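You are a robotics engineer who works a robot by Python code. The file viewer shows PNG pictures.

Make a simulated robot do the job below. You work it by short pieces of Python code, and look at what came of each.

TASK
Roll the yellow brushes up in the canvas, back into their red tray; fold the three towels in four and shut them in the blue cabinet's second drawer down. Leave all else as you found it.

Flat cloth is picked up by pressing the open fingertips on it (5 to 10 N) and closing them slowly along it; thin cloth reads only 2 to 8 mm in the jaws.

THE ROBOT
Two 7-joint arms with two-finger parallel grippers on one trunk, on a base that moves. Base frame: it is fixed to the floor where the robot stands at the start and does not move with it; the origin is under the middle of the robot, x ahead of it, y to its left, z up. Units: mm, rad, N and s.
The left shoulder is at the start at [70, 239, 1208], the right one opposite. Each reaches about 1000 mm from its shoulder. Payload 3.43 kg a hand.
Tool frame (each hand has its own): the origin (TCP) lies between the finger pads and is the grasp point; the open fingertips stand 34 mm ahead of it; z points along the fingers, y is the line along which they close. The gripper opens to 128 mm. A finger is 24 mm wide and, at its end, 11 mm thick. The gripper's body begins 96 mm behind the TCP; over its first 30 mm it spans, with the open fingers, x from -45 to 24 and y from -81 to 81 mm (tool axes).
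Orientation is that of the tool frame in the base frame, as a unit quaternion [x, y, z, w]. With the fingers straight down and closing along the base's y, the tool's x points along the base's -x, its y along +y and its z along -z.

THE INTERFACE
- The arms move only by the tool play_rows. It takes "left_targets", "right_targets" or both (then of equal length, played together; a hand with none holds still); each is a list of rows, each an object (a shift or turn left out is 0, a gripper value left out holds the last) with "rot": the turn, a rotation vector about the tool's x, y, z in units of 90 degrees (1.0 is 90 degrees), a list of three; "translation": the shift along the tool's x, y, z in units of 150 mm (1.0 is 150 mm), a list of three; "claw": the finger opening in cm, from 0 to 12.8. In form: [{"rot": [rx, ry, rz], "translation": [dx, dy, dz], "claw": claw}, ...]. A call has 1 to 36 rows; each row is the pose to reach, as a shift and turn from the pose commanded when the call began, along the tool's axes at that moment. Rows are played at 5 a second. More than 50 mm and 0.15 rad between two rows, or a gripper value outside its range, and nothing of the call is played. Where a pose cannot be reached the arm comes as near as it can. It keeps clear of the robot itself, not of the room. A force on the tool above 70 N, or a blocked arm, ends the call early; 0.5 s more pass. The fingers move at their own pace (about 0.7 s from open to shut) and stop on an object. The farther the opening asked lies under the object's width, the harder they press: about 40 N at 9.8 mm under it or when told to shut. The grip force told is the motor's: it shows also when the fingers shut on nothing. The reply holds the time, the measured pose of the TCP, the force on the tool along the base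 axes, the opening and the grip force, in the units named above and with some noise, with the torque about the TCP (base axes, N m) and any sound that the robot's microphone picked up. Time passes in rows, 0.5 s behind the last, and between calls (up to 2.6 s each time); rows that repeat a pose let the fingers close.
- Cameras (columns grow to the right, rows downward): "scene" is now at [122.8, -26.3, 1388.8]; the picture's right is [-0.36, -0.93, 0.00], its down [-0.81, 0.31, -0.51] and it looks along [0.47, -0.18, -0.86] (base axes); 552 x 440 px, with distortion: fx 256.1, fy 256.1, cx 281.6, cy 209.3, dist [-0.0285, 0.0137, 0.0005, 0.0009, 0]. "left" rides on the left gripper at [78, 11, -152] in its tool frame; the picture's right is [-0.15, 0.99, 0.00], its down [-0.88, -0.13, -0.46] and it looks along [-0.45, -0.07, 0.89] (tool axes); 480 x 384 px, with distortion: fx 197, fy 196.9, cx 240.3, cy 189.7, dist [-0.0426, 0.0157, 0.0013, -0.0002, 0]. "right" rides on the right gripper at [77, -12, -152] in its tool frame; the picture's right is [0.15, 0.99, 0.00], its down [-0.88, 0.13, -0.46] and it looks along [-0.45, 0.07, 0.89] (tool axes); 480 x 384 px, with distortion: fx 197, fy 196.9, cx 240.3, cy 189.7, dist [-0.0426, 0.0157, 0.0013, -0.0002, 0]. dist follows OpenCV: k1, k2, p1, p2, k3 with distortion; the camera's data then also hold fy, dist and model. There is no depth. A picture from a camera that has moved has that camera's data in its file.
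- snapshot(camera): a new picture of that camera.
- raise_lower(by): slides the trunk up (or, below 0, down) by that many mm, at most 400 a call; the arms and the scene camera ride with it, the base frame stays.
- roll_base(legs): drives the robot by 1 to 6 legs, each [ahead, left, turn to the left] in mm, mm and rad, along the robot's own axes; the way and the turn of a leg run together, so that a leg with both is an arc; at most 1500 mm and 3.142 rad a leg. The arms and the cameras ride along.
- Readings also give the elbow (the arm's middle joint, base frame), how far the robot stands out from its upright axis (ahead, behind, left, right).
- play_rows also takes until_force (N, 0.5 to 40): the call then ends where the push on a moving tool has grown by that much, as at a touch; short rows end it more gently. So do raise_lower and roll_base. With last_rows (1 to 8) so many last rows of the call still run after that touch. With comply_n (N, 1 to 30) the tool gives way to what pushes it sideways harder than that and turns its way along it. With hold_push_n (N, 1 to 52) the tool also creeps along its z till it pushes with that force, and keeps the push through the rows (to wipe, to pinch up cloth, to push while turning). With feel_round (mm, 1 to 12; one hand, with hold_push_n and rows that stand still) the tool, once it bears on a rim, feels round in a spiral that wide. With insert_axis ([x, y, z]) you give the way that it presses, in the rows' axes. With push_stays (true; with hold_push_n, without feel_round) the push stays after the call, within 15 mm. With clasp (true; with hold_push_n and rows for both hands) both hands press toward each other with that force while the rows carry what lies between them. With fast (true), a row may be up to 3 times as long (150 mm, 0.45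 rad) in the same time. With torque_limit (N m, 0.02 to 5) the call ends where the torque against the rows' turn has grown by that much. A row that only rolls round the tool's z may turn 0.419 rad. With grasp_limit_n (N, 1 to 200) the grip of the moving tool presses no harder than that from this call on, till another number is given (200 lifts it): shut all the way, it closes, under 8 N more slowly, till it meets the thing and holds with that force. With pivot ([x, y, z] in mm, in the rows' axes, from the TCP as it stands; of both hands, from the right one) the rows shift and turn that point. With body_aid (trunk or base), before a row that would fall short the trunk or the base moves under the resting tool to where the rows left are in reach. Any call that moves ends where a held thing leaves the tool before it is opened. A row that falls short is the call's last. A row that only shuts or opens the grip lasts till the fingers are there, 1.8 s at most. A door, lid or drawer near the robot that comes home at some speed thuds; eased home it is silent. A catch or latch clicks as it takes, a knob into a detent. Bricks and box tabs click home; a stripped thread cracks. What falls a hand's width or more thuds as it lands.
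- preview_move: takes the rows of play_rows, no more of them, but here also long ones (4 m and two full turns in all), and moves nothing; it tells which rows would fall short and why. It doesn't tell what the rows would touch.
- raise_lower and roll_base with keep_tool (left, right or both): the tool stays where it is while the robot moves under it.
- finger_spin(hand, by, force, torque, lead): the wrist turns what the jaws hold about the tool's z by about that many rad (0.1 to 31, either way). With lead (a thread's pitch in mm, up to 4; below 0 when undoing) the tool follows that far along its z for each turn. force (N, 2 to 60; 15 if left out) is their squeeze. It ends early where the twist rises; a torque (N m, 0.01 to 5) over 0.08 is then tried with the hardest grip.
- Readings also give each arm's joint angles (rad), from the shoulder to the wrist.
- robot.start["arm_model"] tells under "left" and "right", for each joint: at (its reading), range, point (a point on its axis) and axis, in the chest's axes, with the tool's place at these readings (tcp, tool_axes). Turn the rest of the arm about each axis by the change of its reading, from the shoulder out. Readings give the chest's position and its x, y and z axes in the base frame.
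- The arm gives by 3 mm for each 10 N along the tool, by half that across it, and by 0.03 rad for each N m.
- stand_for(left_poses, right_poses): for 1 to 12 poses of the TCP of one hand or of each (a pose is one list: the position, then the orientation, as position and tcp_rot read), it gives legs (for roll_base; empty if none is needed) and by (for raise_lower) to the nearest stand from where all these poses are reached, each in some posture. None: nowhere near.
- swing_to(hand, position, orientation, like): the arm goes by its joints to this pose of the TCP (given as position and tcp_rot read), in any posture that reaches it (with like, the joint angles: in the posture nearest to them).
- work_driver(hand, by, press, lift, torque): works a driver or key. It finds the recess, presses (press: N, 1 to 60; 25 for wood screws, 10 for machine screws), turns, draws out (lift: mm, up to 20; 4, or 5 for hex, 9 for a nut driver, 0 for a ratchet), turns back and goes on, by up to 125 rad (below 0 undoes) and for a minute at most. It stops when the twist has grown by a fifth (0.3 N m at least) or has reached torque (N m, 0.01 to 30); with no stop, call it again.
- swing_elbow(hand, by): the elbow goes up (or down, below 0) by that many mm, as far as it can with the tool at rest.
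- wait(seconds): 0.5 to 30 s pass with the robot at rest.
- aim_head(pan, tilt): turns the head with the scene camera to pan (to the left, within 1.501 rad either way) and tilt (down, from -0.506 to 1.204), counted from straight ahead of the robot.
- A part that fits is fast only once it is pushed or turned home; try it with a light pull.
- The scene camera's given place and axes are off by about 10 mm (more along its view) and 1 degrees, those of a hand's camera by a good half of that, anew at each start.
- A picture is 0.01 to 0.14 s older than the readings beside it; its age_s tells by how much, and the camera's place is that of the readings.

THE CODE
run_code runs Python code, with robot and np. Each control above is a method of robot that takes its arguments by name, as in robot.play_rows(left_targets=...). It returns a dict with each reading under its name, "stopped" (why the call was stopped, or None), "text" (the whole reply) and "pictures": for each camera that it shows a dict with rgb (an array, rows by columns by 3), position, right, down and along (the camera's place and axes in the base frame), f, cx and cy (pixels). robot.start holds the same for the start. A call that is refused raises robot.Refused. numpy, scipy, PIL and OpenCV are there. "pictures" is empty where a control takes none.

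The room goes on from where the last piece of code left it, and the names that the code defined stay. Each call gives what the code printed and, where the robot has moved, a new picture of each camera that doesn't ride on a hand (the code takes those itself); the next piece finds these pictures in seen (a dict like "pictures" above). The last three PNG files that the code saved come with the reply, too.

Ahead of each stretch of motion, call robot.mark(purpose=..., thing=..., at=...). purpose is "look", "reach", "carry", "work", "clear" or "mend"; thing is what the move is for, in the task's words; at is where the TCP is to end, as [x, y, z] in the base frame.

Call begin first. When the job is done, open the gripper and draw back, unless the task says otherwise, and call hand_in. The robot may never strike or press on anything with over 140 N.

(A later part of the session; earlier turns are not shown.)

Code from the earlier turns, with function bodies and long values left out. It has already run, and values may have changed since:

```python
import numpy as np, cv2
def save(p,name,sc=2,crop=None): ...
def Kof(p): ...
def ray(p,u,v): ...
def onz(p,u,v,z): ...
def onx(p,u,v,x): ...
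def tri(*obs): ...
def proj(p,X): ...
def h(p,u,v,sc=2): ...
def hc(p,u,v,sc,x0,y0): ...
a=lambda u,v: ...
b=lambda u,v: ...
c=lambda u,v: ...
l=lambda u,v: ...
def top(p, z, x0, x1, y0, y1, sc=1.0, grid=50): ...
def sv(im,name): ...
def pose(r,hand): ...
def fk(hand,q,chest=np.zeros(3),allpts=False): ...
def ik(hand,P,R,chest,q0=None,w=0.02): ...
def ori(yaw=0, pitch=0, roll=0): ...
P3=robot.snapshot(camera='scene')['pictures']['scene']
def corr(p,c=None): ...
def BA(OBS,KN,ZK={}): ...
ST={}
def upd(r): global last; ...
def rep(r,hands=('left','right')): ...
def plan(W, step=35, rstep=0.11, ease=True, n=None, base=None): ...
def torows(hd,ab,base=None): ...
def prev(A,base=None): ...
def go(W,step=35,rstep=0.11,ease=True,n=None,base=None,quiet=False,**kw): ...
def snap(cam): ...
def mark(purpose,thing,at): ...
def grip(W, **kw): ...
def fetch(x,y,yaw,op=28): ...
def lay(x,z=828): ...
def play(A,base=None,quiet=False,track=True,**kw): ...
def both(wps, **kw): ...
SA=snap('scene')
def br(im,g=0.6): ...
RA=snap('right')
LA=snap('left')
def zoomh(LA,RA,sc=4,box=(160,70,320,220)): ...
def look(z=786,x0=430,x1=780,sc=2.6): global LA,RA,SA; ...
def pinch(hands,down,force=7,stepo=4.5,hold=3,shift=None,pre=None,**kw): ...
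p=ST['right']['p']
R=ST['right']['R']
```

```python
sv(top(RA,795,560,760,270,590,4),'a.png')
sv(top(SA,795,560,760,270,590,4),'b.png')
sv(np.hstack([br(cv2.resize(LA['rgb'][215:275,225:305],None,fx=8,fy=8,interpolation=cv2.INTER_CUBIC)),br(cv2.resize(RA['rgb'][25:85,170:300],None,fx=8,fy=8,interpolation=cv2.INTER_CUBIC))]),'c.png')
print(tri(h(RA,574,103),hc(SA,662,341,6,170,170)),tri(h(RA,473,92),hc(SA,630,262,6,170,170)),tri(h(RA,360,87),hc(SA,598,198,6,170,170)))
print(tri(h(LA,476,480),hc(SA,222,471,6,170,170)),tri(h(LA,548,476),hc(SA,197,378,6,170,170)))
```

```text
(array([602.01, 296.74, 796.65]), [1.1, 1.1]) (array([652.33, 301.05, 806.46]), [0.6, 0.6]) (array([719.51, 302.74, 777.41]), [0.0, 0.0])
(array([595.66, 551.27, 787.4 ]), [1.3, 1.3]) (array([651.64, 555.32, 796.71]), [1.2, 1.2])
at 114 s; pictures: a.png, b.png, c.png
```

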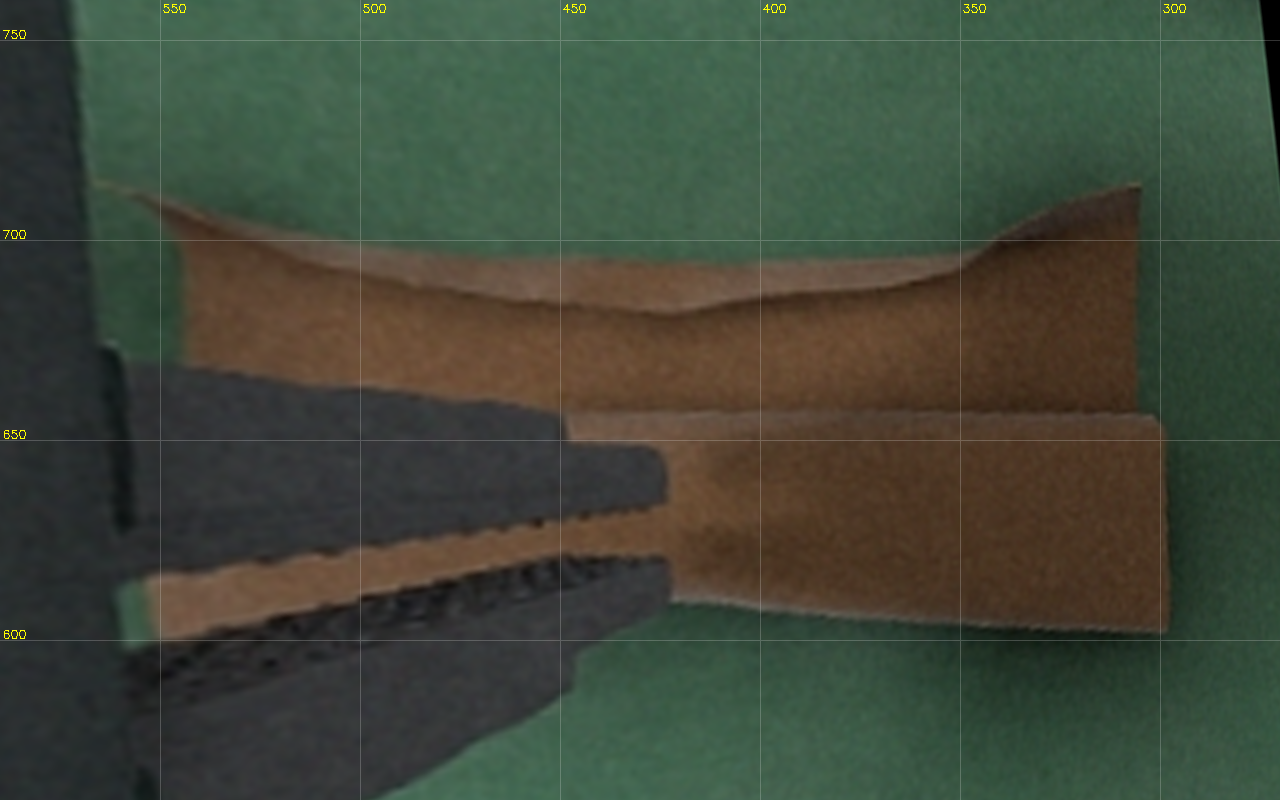

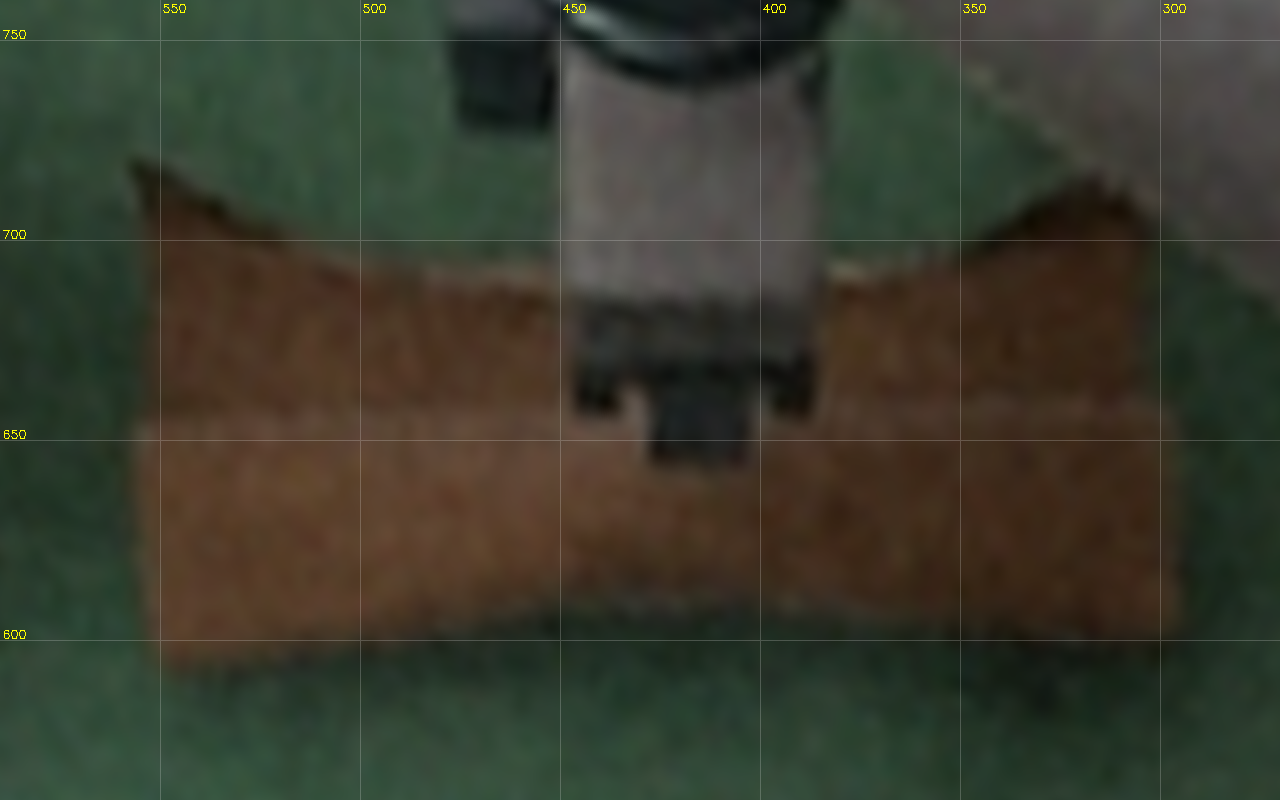

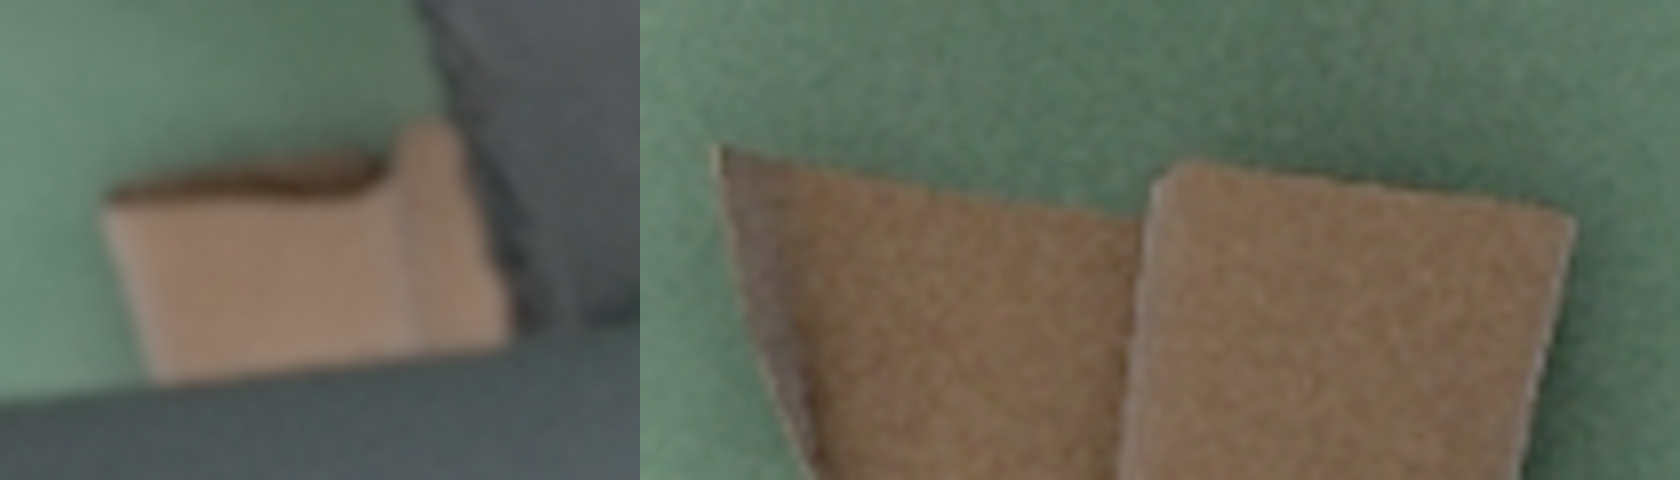

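```python
mark('mend','canvas roll',(640,428,815))
go({'right':[((632,426,856),ori(90),58),((632,428,819),ori(90),58)]},step=20,quiet=True)
p=ST['right']['p'];R=ST['right']['R']
rows=[(p+[0,0,-3],R,None),(p+[0,0,-4],R,None),(p+[0,0,-4],R,None)]
for i,o in enumerate((52,46,40,34,28,22,16)): rows.append((p+[i*1.3,0,-4],R,o))
rows+=[(p+[8,0,-4],R,0)]*2
r=play({'right':rows},hold_push_n=6,grasp_limit_n=25)
look(z=790)
save(RA,'b.png',2);save(LA,'a.png',2)
```

```text
t 118.0 stopped: None
  right [638.6, 428.4, 815.3] z [-0. -0. -1.] F [-2.7, 0.3, 5.5] open 32.0 grip 22.0 elb [426.0, 162.0, 1057.0] q [ 0.64  0.15 -1.03  1.4   0.62 -1.64 -0.61]
  # right joints allow a turn about the tool's z of: [2.269, -2.793]
at 119 s; pictures: scene, c.png, b.png, a.png
```

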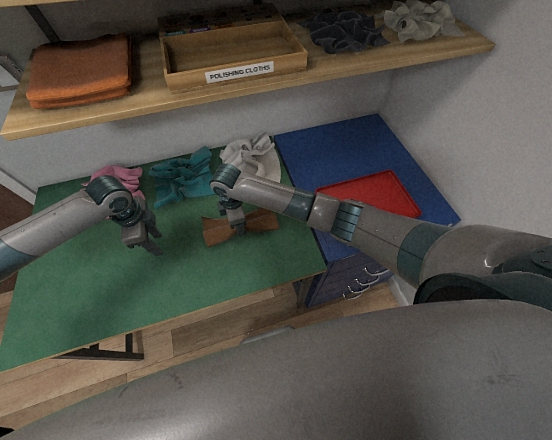

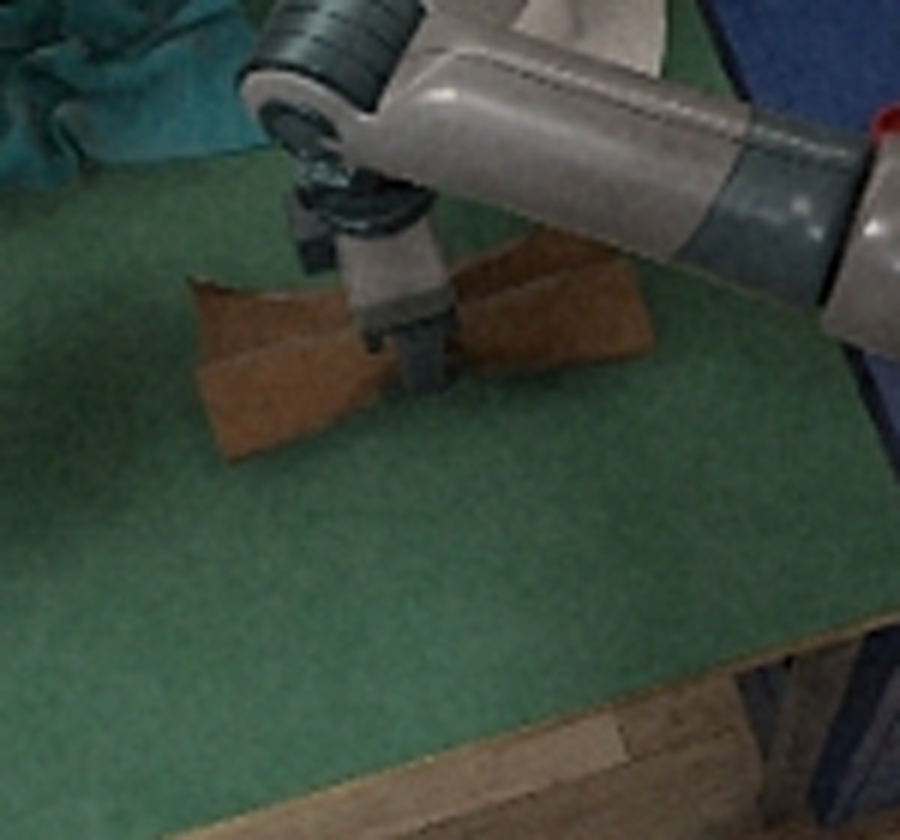

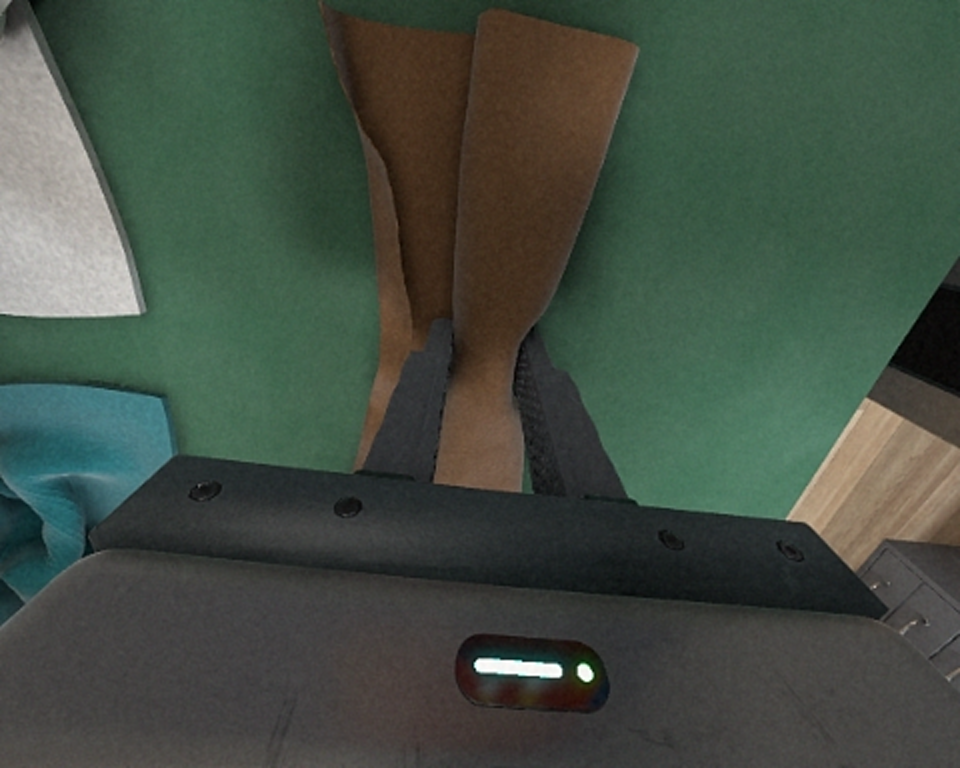

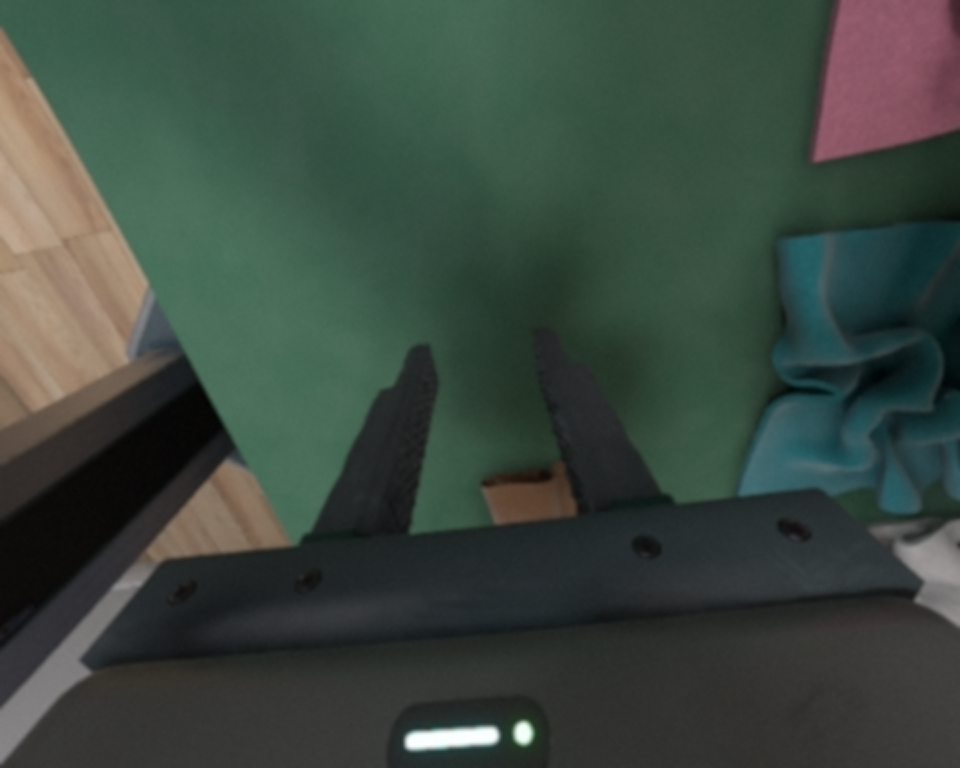

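```python
mark('carry','canvas roll',(560,-38,900))
r=go({'right':[((640,428,850),ori(90))]},step=9)
look(z=790)
save(RA,'b.png',2);save(LA,'a.png',2)
```

```text
t 121.2 stopped: None
  right [641.3, 427.8, 847.7] z [ 0. -0. -1.] F [0.0, 0.0, -0.6] open 32.0 grip 22.3 elb [434.0, 157.0, 1064.0] q [ 0.67  0.16 -1.02  1.48  0.64 -1.71 -0.59]
  # right joints allow a turn about the tool's z of: [2.269, -2.793]
at 122 s; pictures: scene, c.png, b.png, a.png
```

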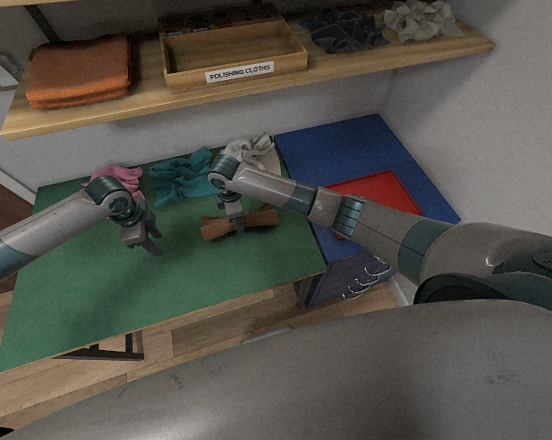

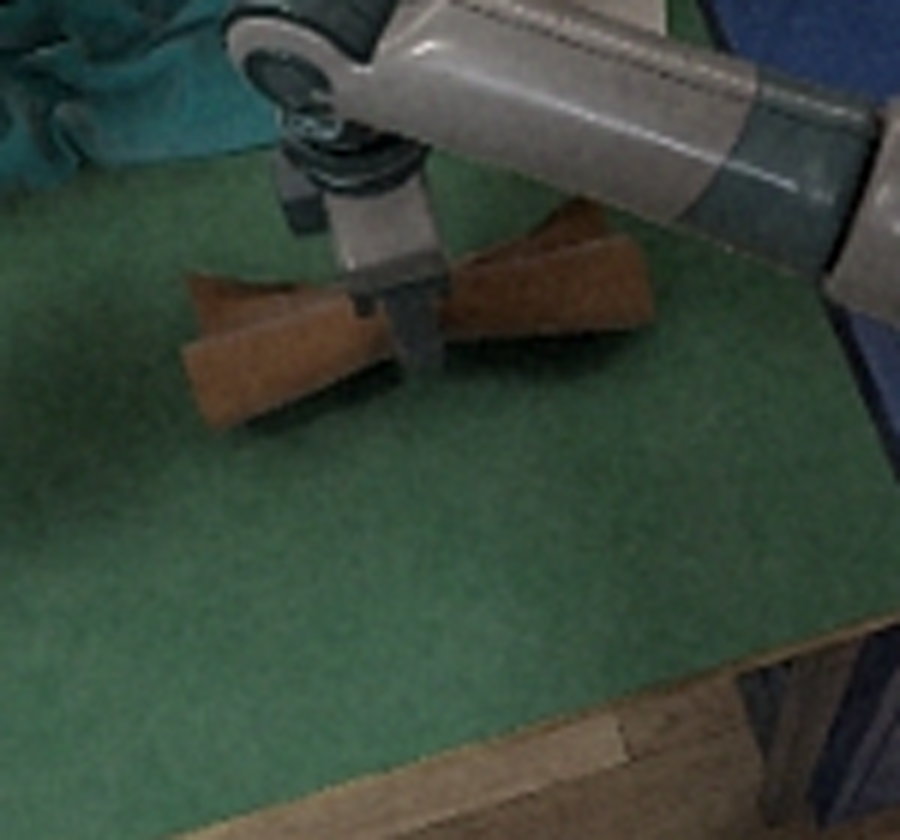

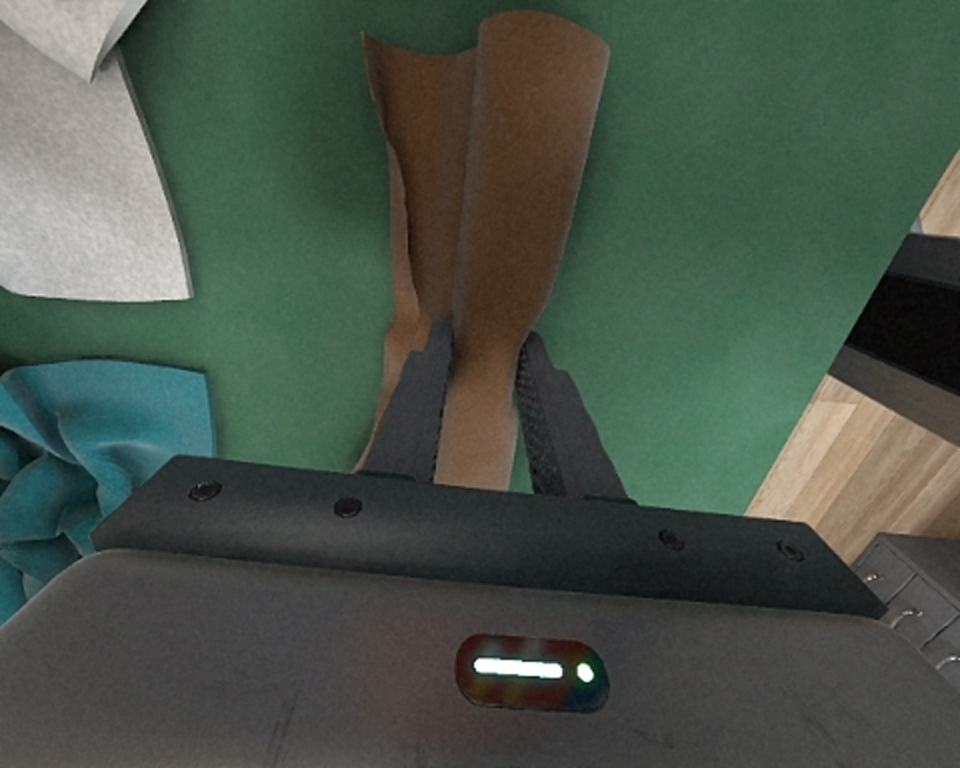

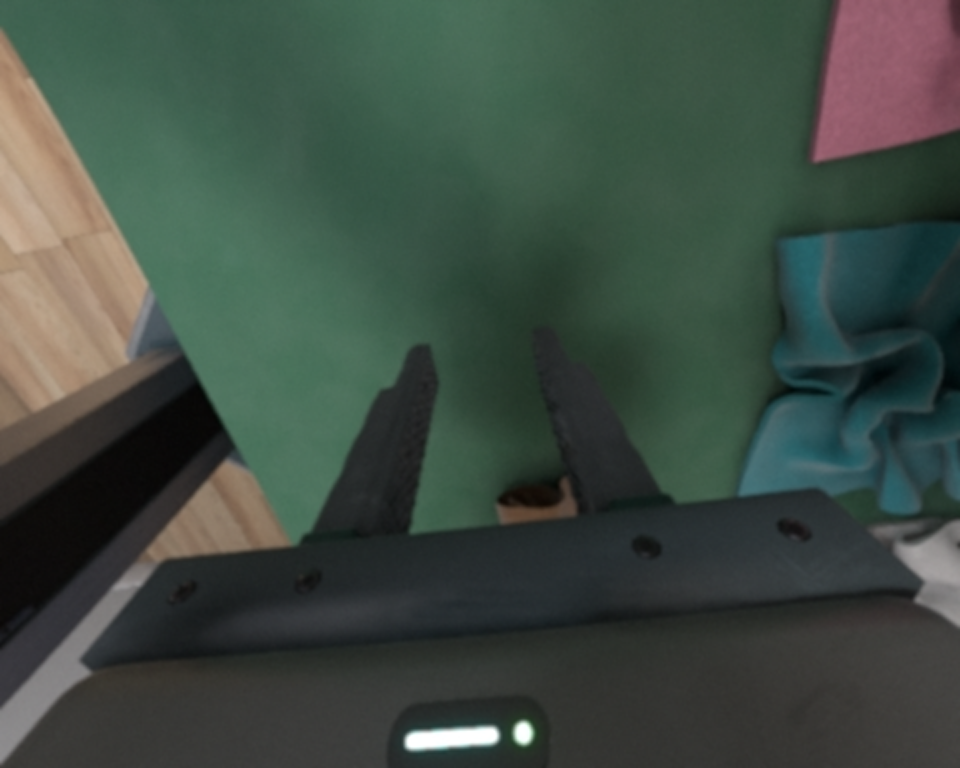

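```python
def tip(x,y,z,R): return np.array([x,y,z],float)-34*R[:,2]
R1=ori(90,15)
r=go({'right':[((636,400,905),ori(90,3)),((580,120,912),ori(90,10)),(tip(560,-38,868,R1),R1)]},step=30)
RA=snap('right');SA=snap('scene');LA=snap('left')
save(RA,'a.png',2);save(SA,'b.png',7,(300,140,440,260));sv(top(P3c:=corr(P3),798,450,780,-260,180,2.5),'c.png')
```

```text
t 130.7 stopped: None
  right [550.4, -38.3, 898.0] z [ 0.26 -0.   -0.97] F [0.0, 0.6, -0.5] open 32.0 grip 22.0 elb [210.0, -201.0, 1236.0] q [ 0.18  1.24 -0.67  1.98  0.88 -1.08 -0.87]
  # right joints allow a turn about the tool's z of: [5.76, -2.269]
at 132 s; pictures: scene, a.png, b.png, c.png
```

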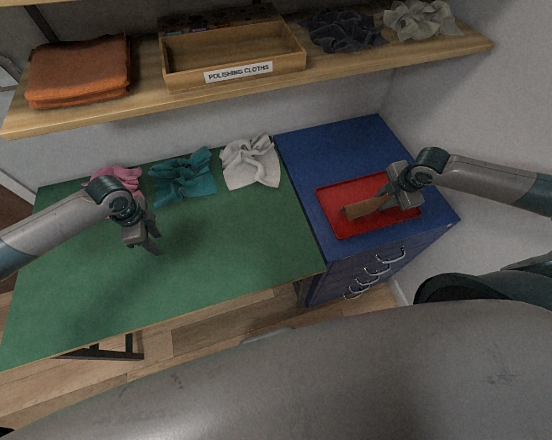

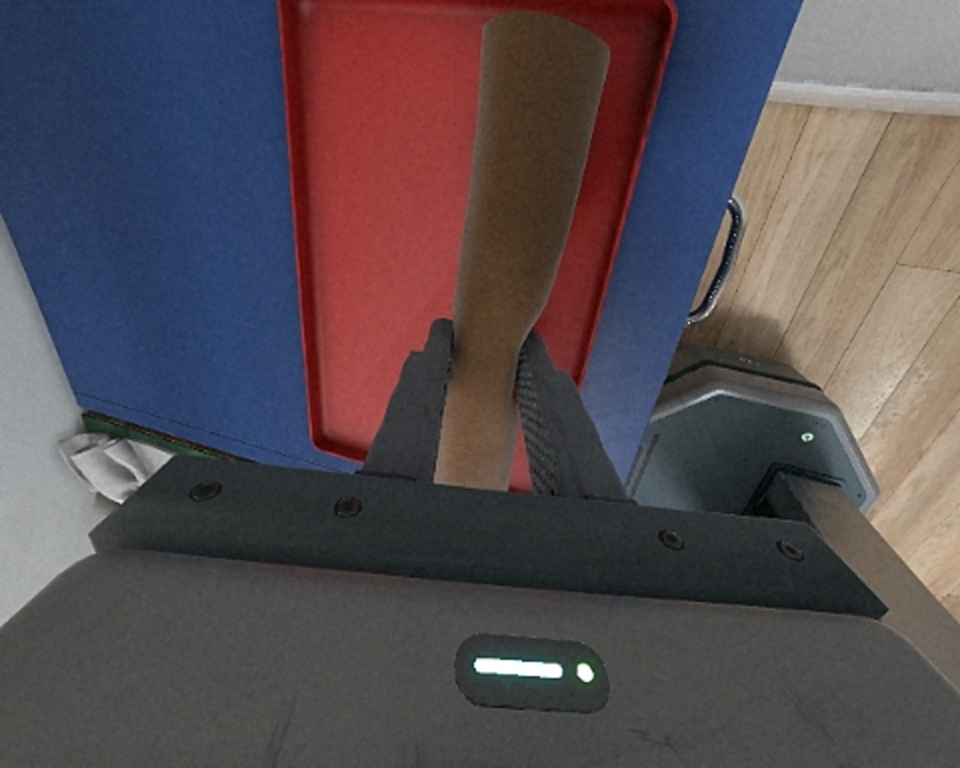

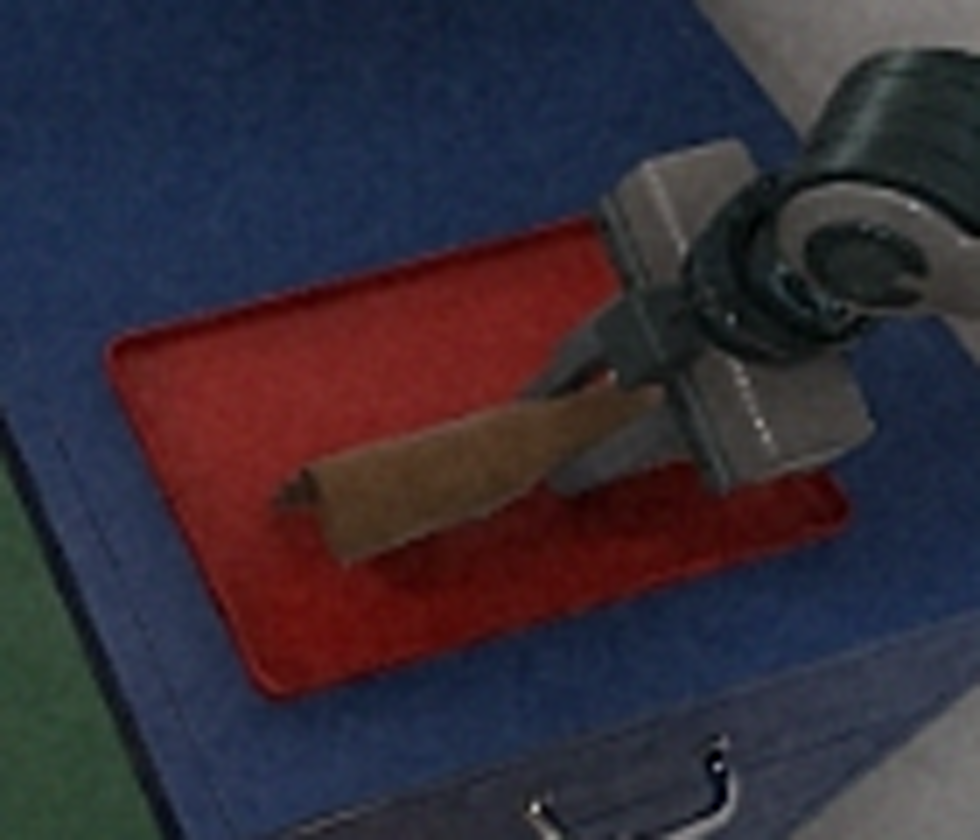

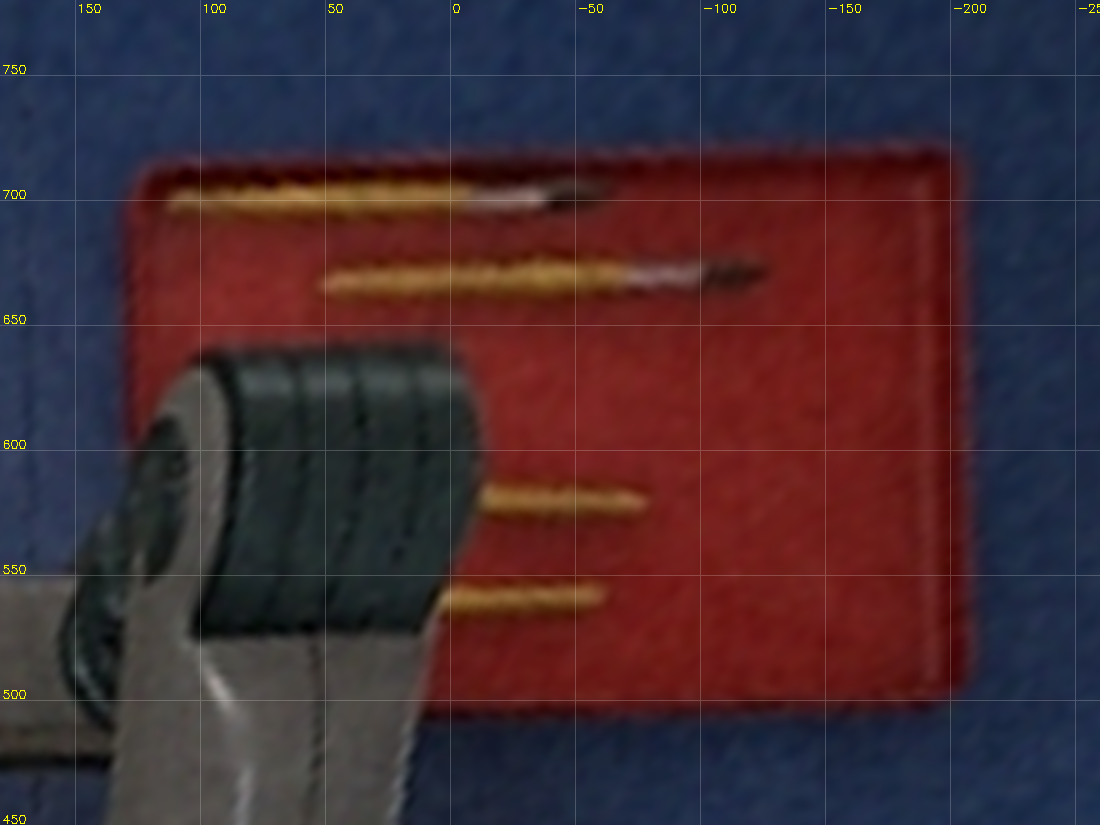

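```python
mark('carry','canvas roll',(630,-38,831))
w=[]
for x,z,pt in((572,846,18),(598,824,24),(628,808,29),(650,801.5,30)):
    R=ori(90.8,pt);w.append((tip(x,-38,z,R),R))
r=go({'right':w},step=11)
RA=snap('right');SA=snap('scene')
save(RA,'a.png',2);save(SA,'b.png',7,(300,140,440,260))
```

```text
t 135.1 stopped: None
  right [632.7, -37.9, 828.7] z [ 0.5   0.   -0.87] F [-0.9, 0.9, 0.0] open 32.0 grip 22.6 elb [222.0, -161.0, 1161.1] q [ 0.17  1.04 -0.68  1.72  0.61 -0.8  -0.91]
  # right joints allow a turn about the tool's z of: [5.585, -3.316]
at 135 s; pictures: scene, a.png, b.png
```

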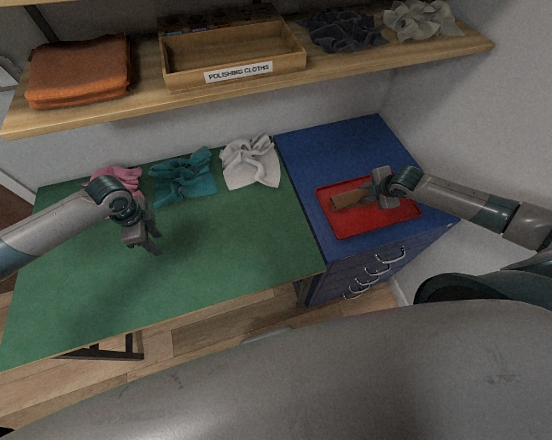

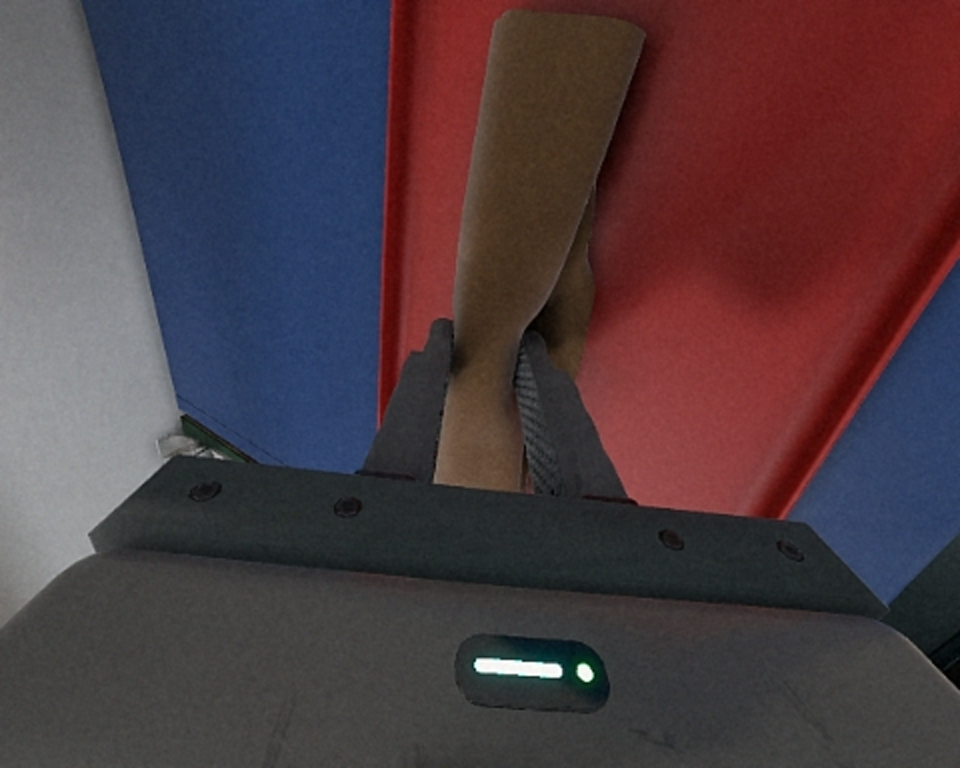

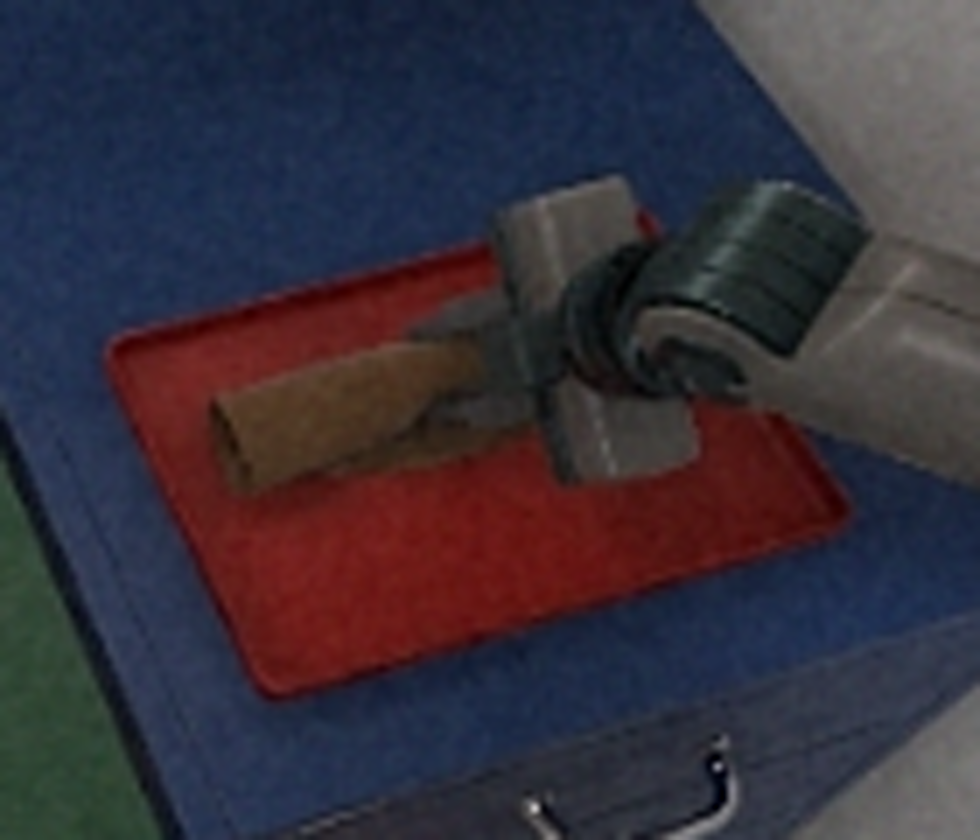

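```python
mark('clear','canvas roll',(590,-38,900))
p=ST['right']['p'].copy();R=ST['right']['R']
rows=[(p+[-1,0,2],R,None),(p+[-3,0,4],R,38),(p+[-6,0,6],R,45),(p+[-9,0,8],R,52),(p+[-12,0,10],R,58),(p+[-14,0,13],R,62),(p+[-18,0,24],R,62),(p+[-24,0,42],R,62),(p+[-30,0,62],R,62)]
r=play({'right':rows})
RA=snap('right');SA=snap('scene')
save(RA,'a.png',2);save(SA,'b.png',7,(300,140,440,260));sv(top(RA,797,480,740,-230,150,3),'c.png')
```

```text
t 137.8 stopped: None
  right [602.8, -37.8, 890.8] z [ 0.5   0.   -0.87] F [-0.7, 0.7, 0.5] open 61.9 grip 0.0 elb [203.0, -192.0, 1212.0] q [ 0.11  1.18 -0.63  1.93  0.63 -0.86 -0.8 ]
  # right joints allow a turn about the tool's z of: [5.585, -2.443]
at 138 s; pictures: scene, a.png, b.png, c.png
```

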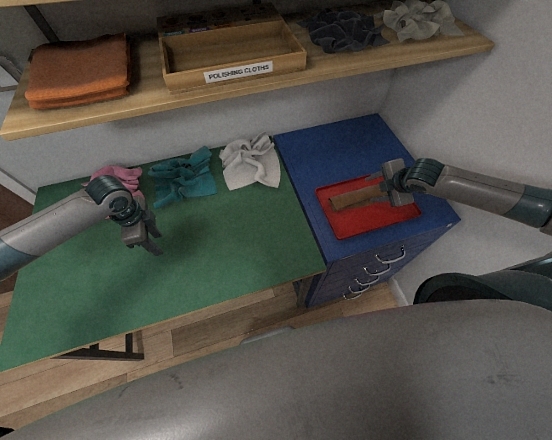

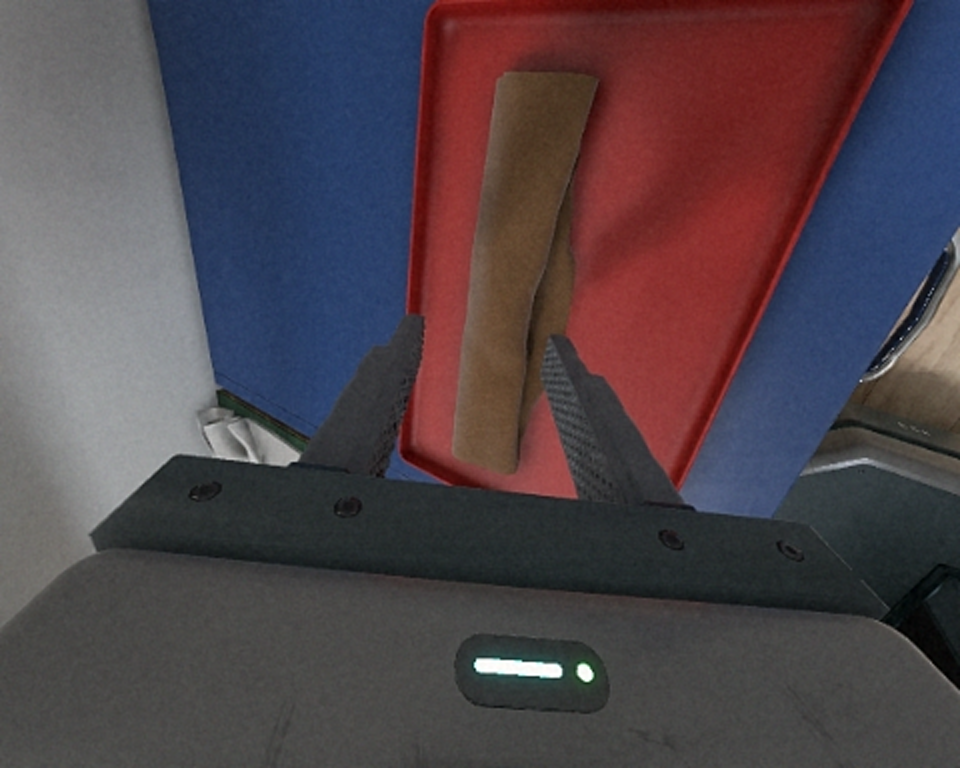

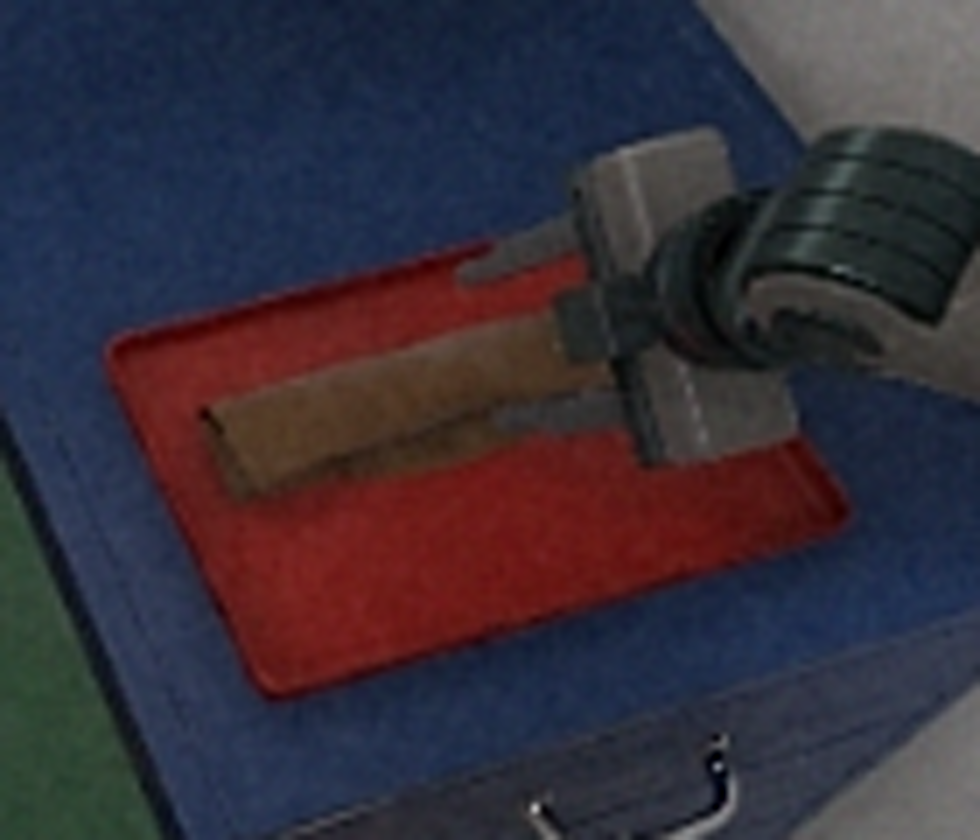

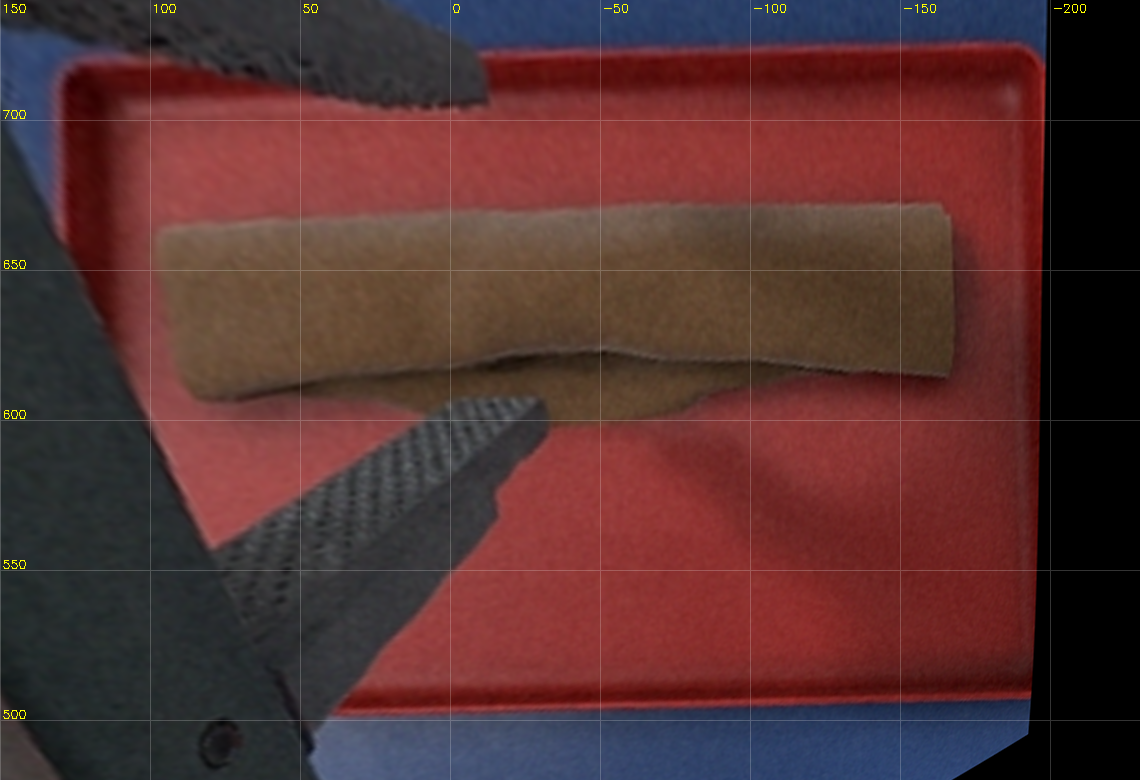

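```python
mark('reach','canvas roll',(655,-38,846))
R=ori(90.8,5)
go({'right':[(tip(652,-38,835,ori(90.8,12)),ori(90.8,12),8),(tip(657,-38,818,R),R)]},step=20,quiet=True)
r=go({'right':[(tip(657,-38,796,R),R)]},n=8,ease=False,until_force=3)
RA=snap('right');save(RA,'a.png',2)
```

```text
t 141.4 stopped: stopped in row 6 (right hand): the force on the tool changed by as much as was asked; the commanded pose now lies on the row's line, as far along as the tool got
  right [654.7, -38.4, 841.9] z [ 0.09  0.   -1.  ] F [0.4, 0.4, 2.2] open 9.9 grip 0.0 elb [315.0, -130.0, 1160.0] q [ 0.52  0.92 -0.79  1.47  1.   -1.29 -1.21]
  # right joints allow a turn about the tool's z of: [5.934, -1.92]
  # stopped in row 6 (right hand): the force on the tool changed by as much as was asked; the commanded pose now lies on the row's line, as far along as the tool got
at 142 s; pictures: scene, a.png
```

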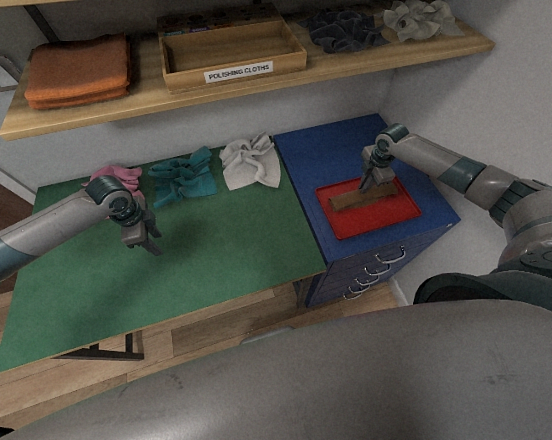

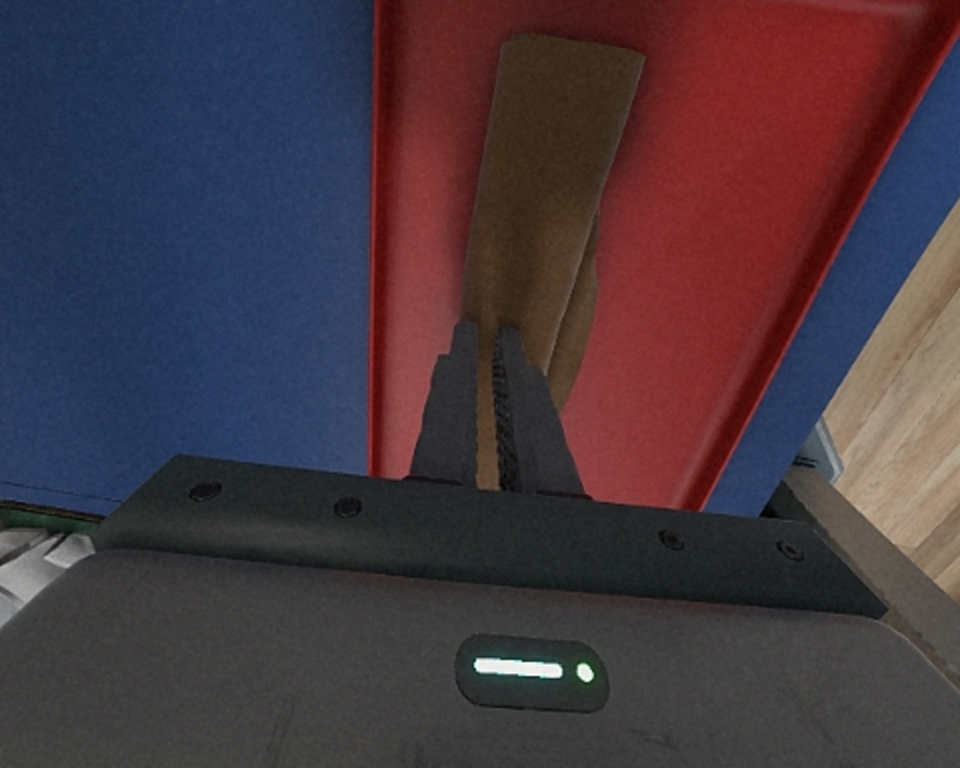

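```python
mark('work','canvas roll',(610,-38,838))
p=ST['right']['p'].copy();R=ST['right']['R']
r=play({'right':[(p+[-d,0,0],R,None) for d in(0,2,6,10,14,18,22,26,30,34,38,42,44)]},hold_push_n=3)
RA=snap('right');SA=snap('scene')
save(RA,'a.png',2);save(SA,'b.png',7,(300,140,440,260))
```

```text
t 144.7 stopped: None
  right [610.7, -37.7, 837.6] z [ 0.09  0.   -1.  ] F [0.2, 0.0, 0.9] open 8.2 grip 0.1 elb [281.0, -150.0, 1168.0] q [ 0.42  1.   -0.78  1.61  0.99 -1.26 -1.13]
  # right joints allow a turn about the tool's z of: [6.283, -1.92]
at 145 s; pictures: scene, a.png, b.png
```

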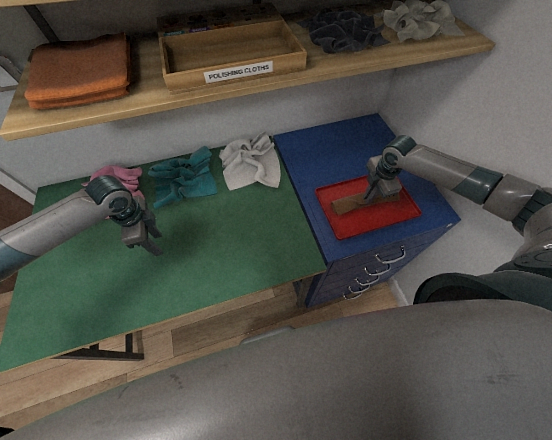

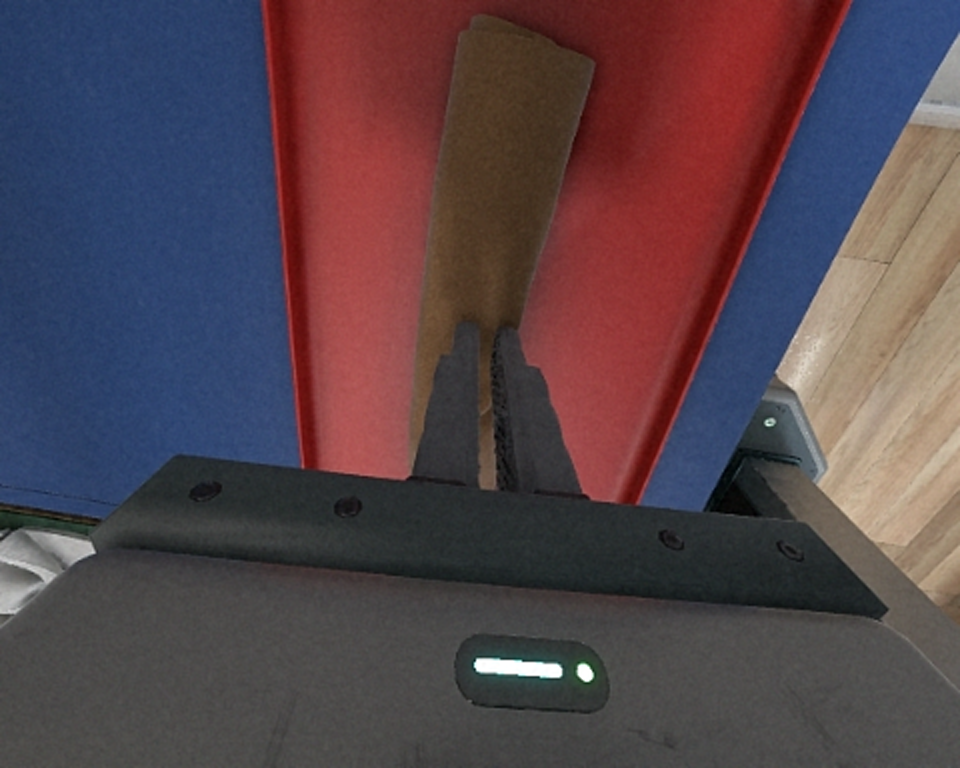

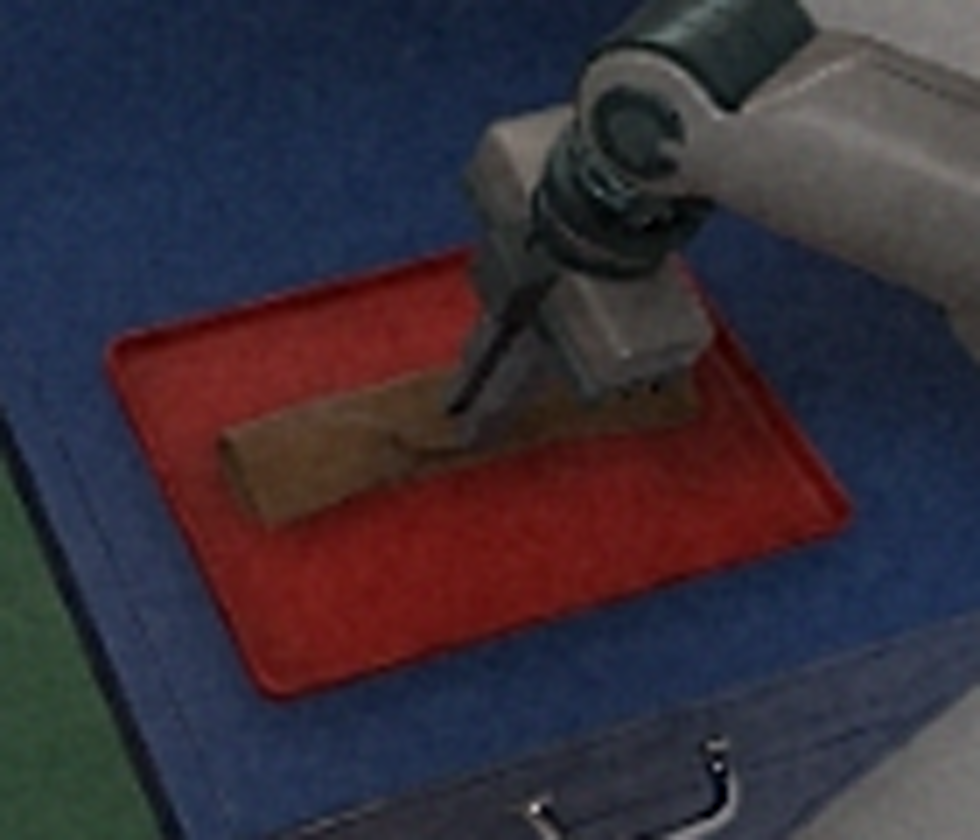

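```python
mark('clear','canvas roll',(600,-20,905))
r=go({'right':[((609,-36,870),None,14),((600,-20,905),ori(90,8),30)]},step=22)
RA=snap('right');SA=snap('scene')
save(RA,'a.png',2);save(SA,'b.png',7,(300,140,440,260));sv(br(top(RA,800,540,720,-200,130,4,grid=0),0.7),'c.png')
```

```text
t 146.4 stopped: None
  right [599.3, -20.3, 905.1] z [ 0.14 -0.   -0.99] F [0.4, 0.5, -0.3] open 30.3 grip 0.1 elb [267.0, -173.0, 1200.0] q [ 0.42  1.09 -0.74  1.83  0.99 -1.32 -0.99]
  # right joints allow a turn about the tool's z of: [5.76, -2.094]
at 146 s; pictures: scene, a.png, b.png, c.png
```

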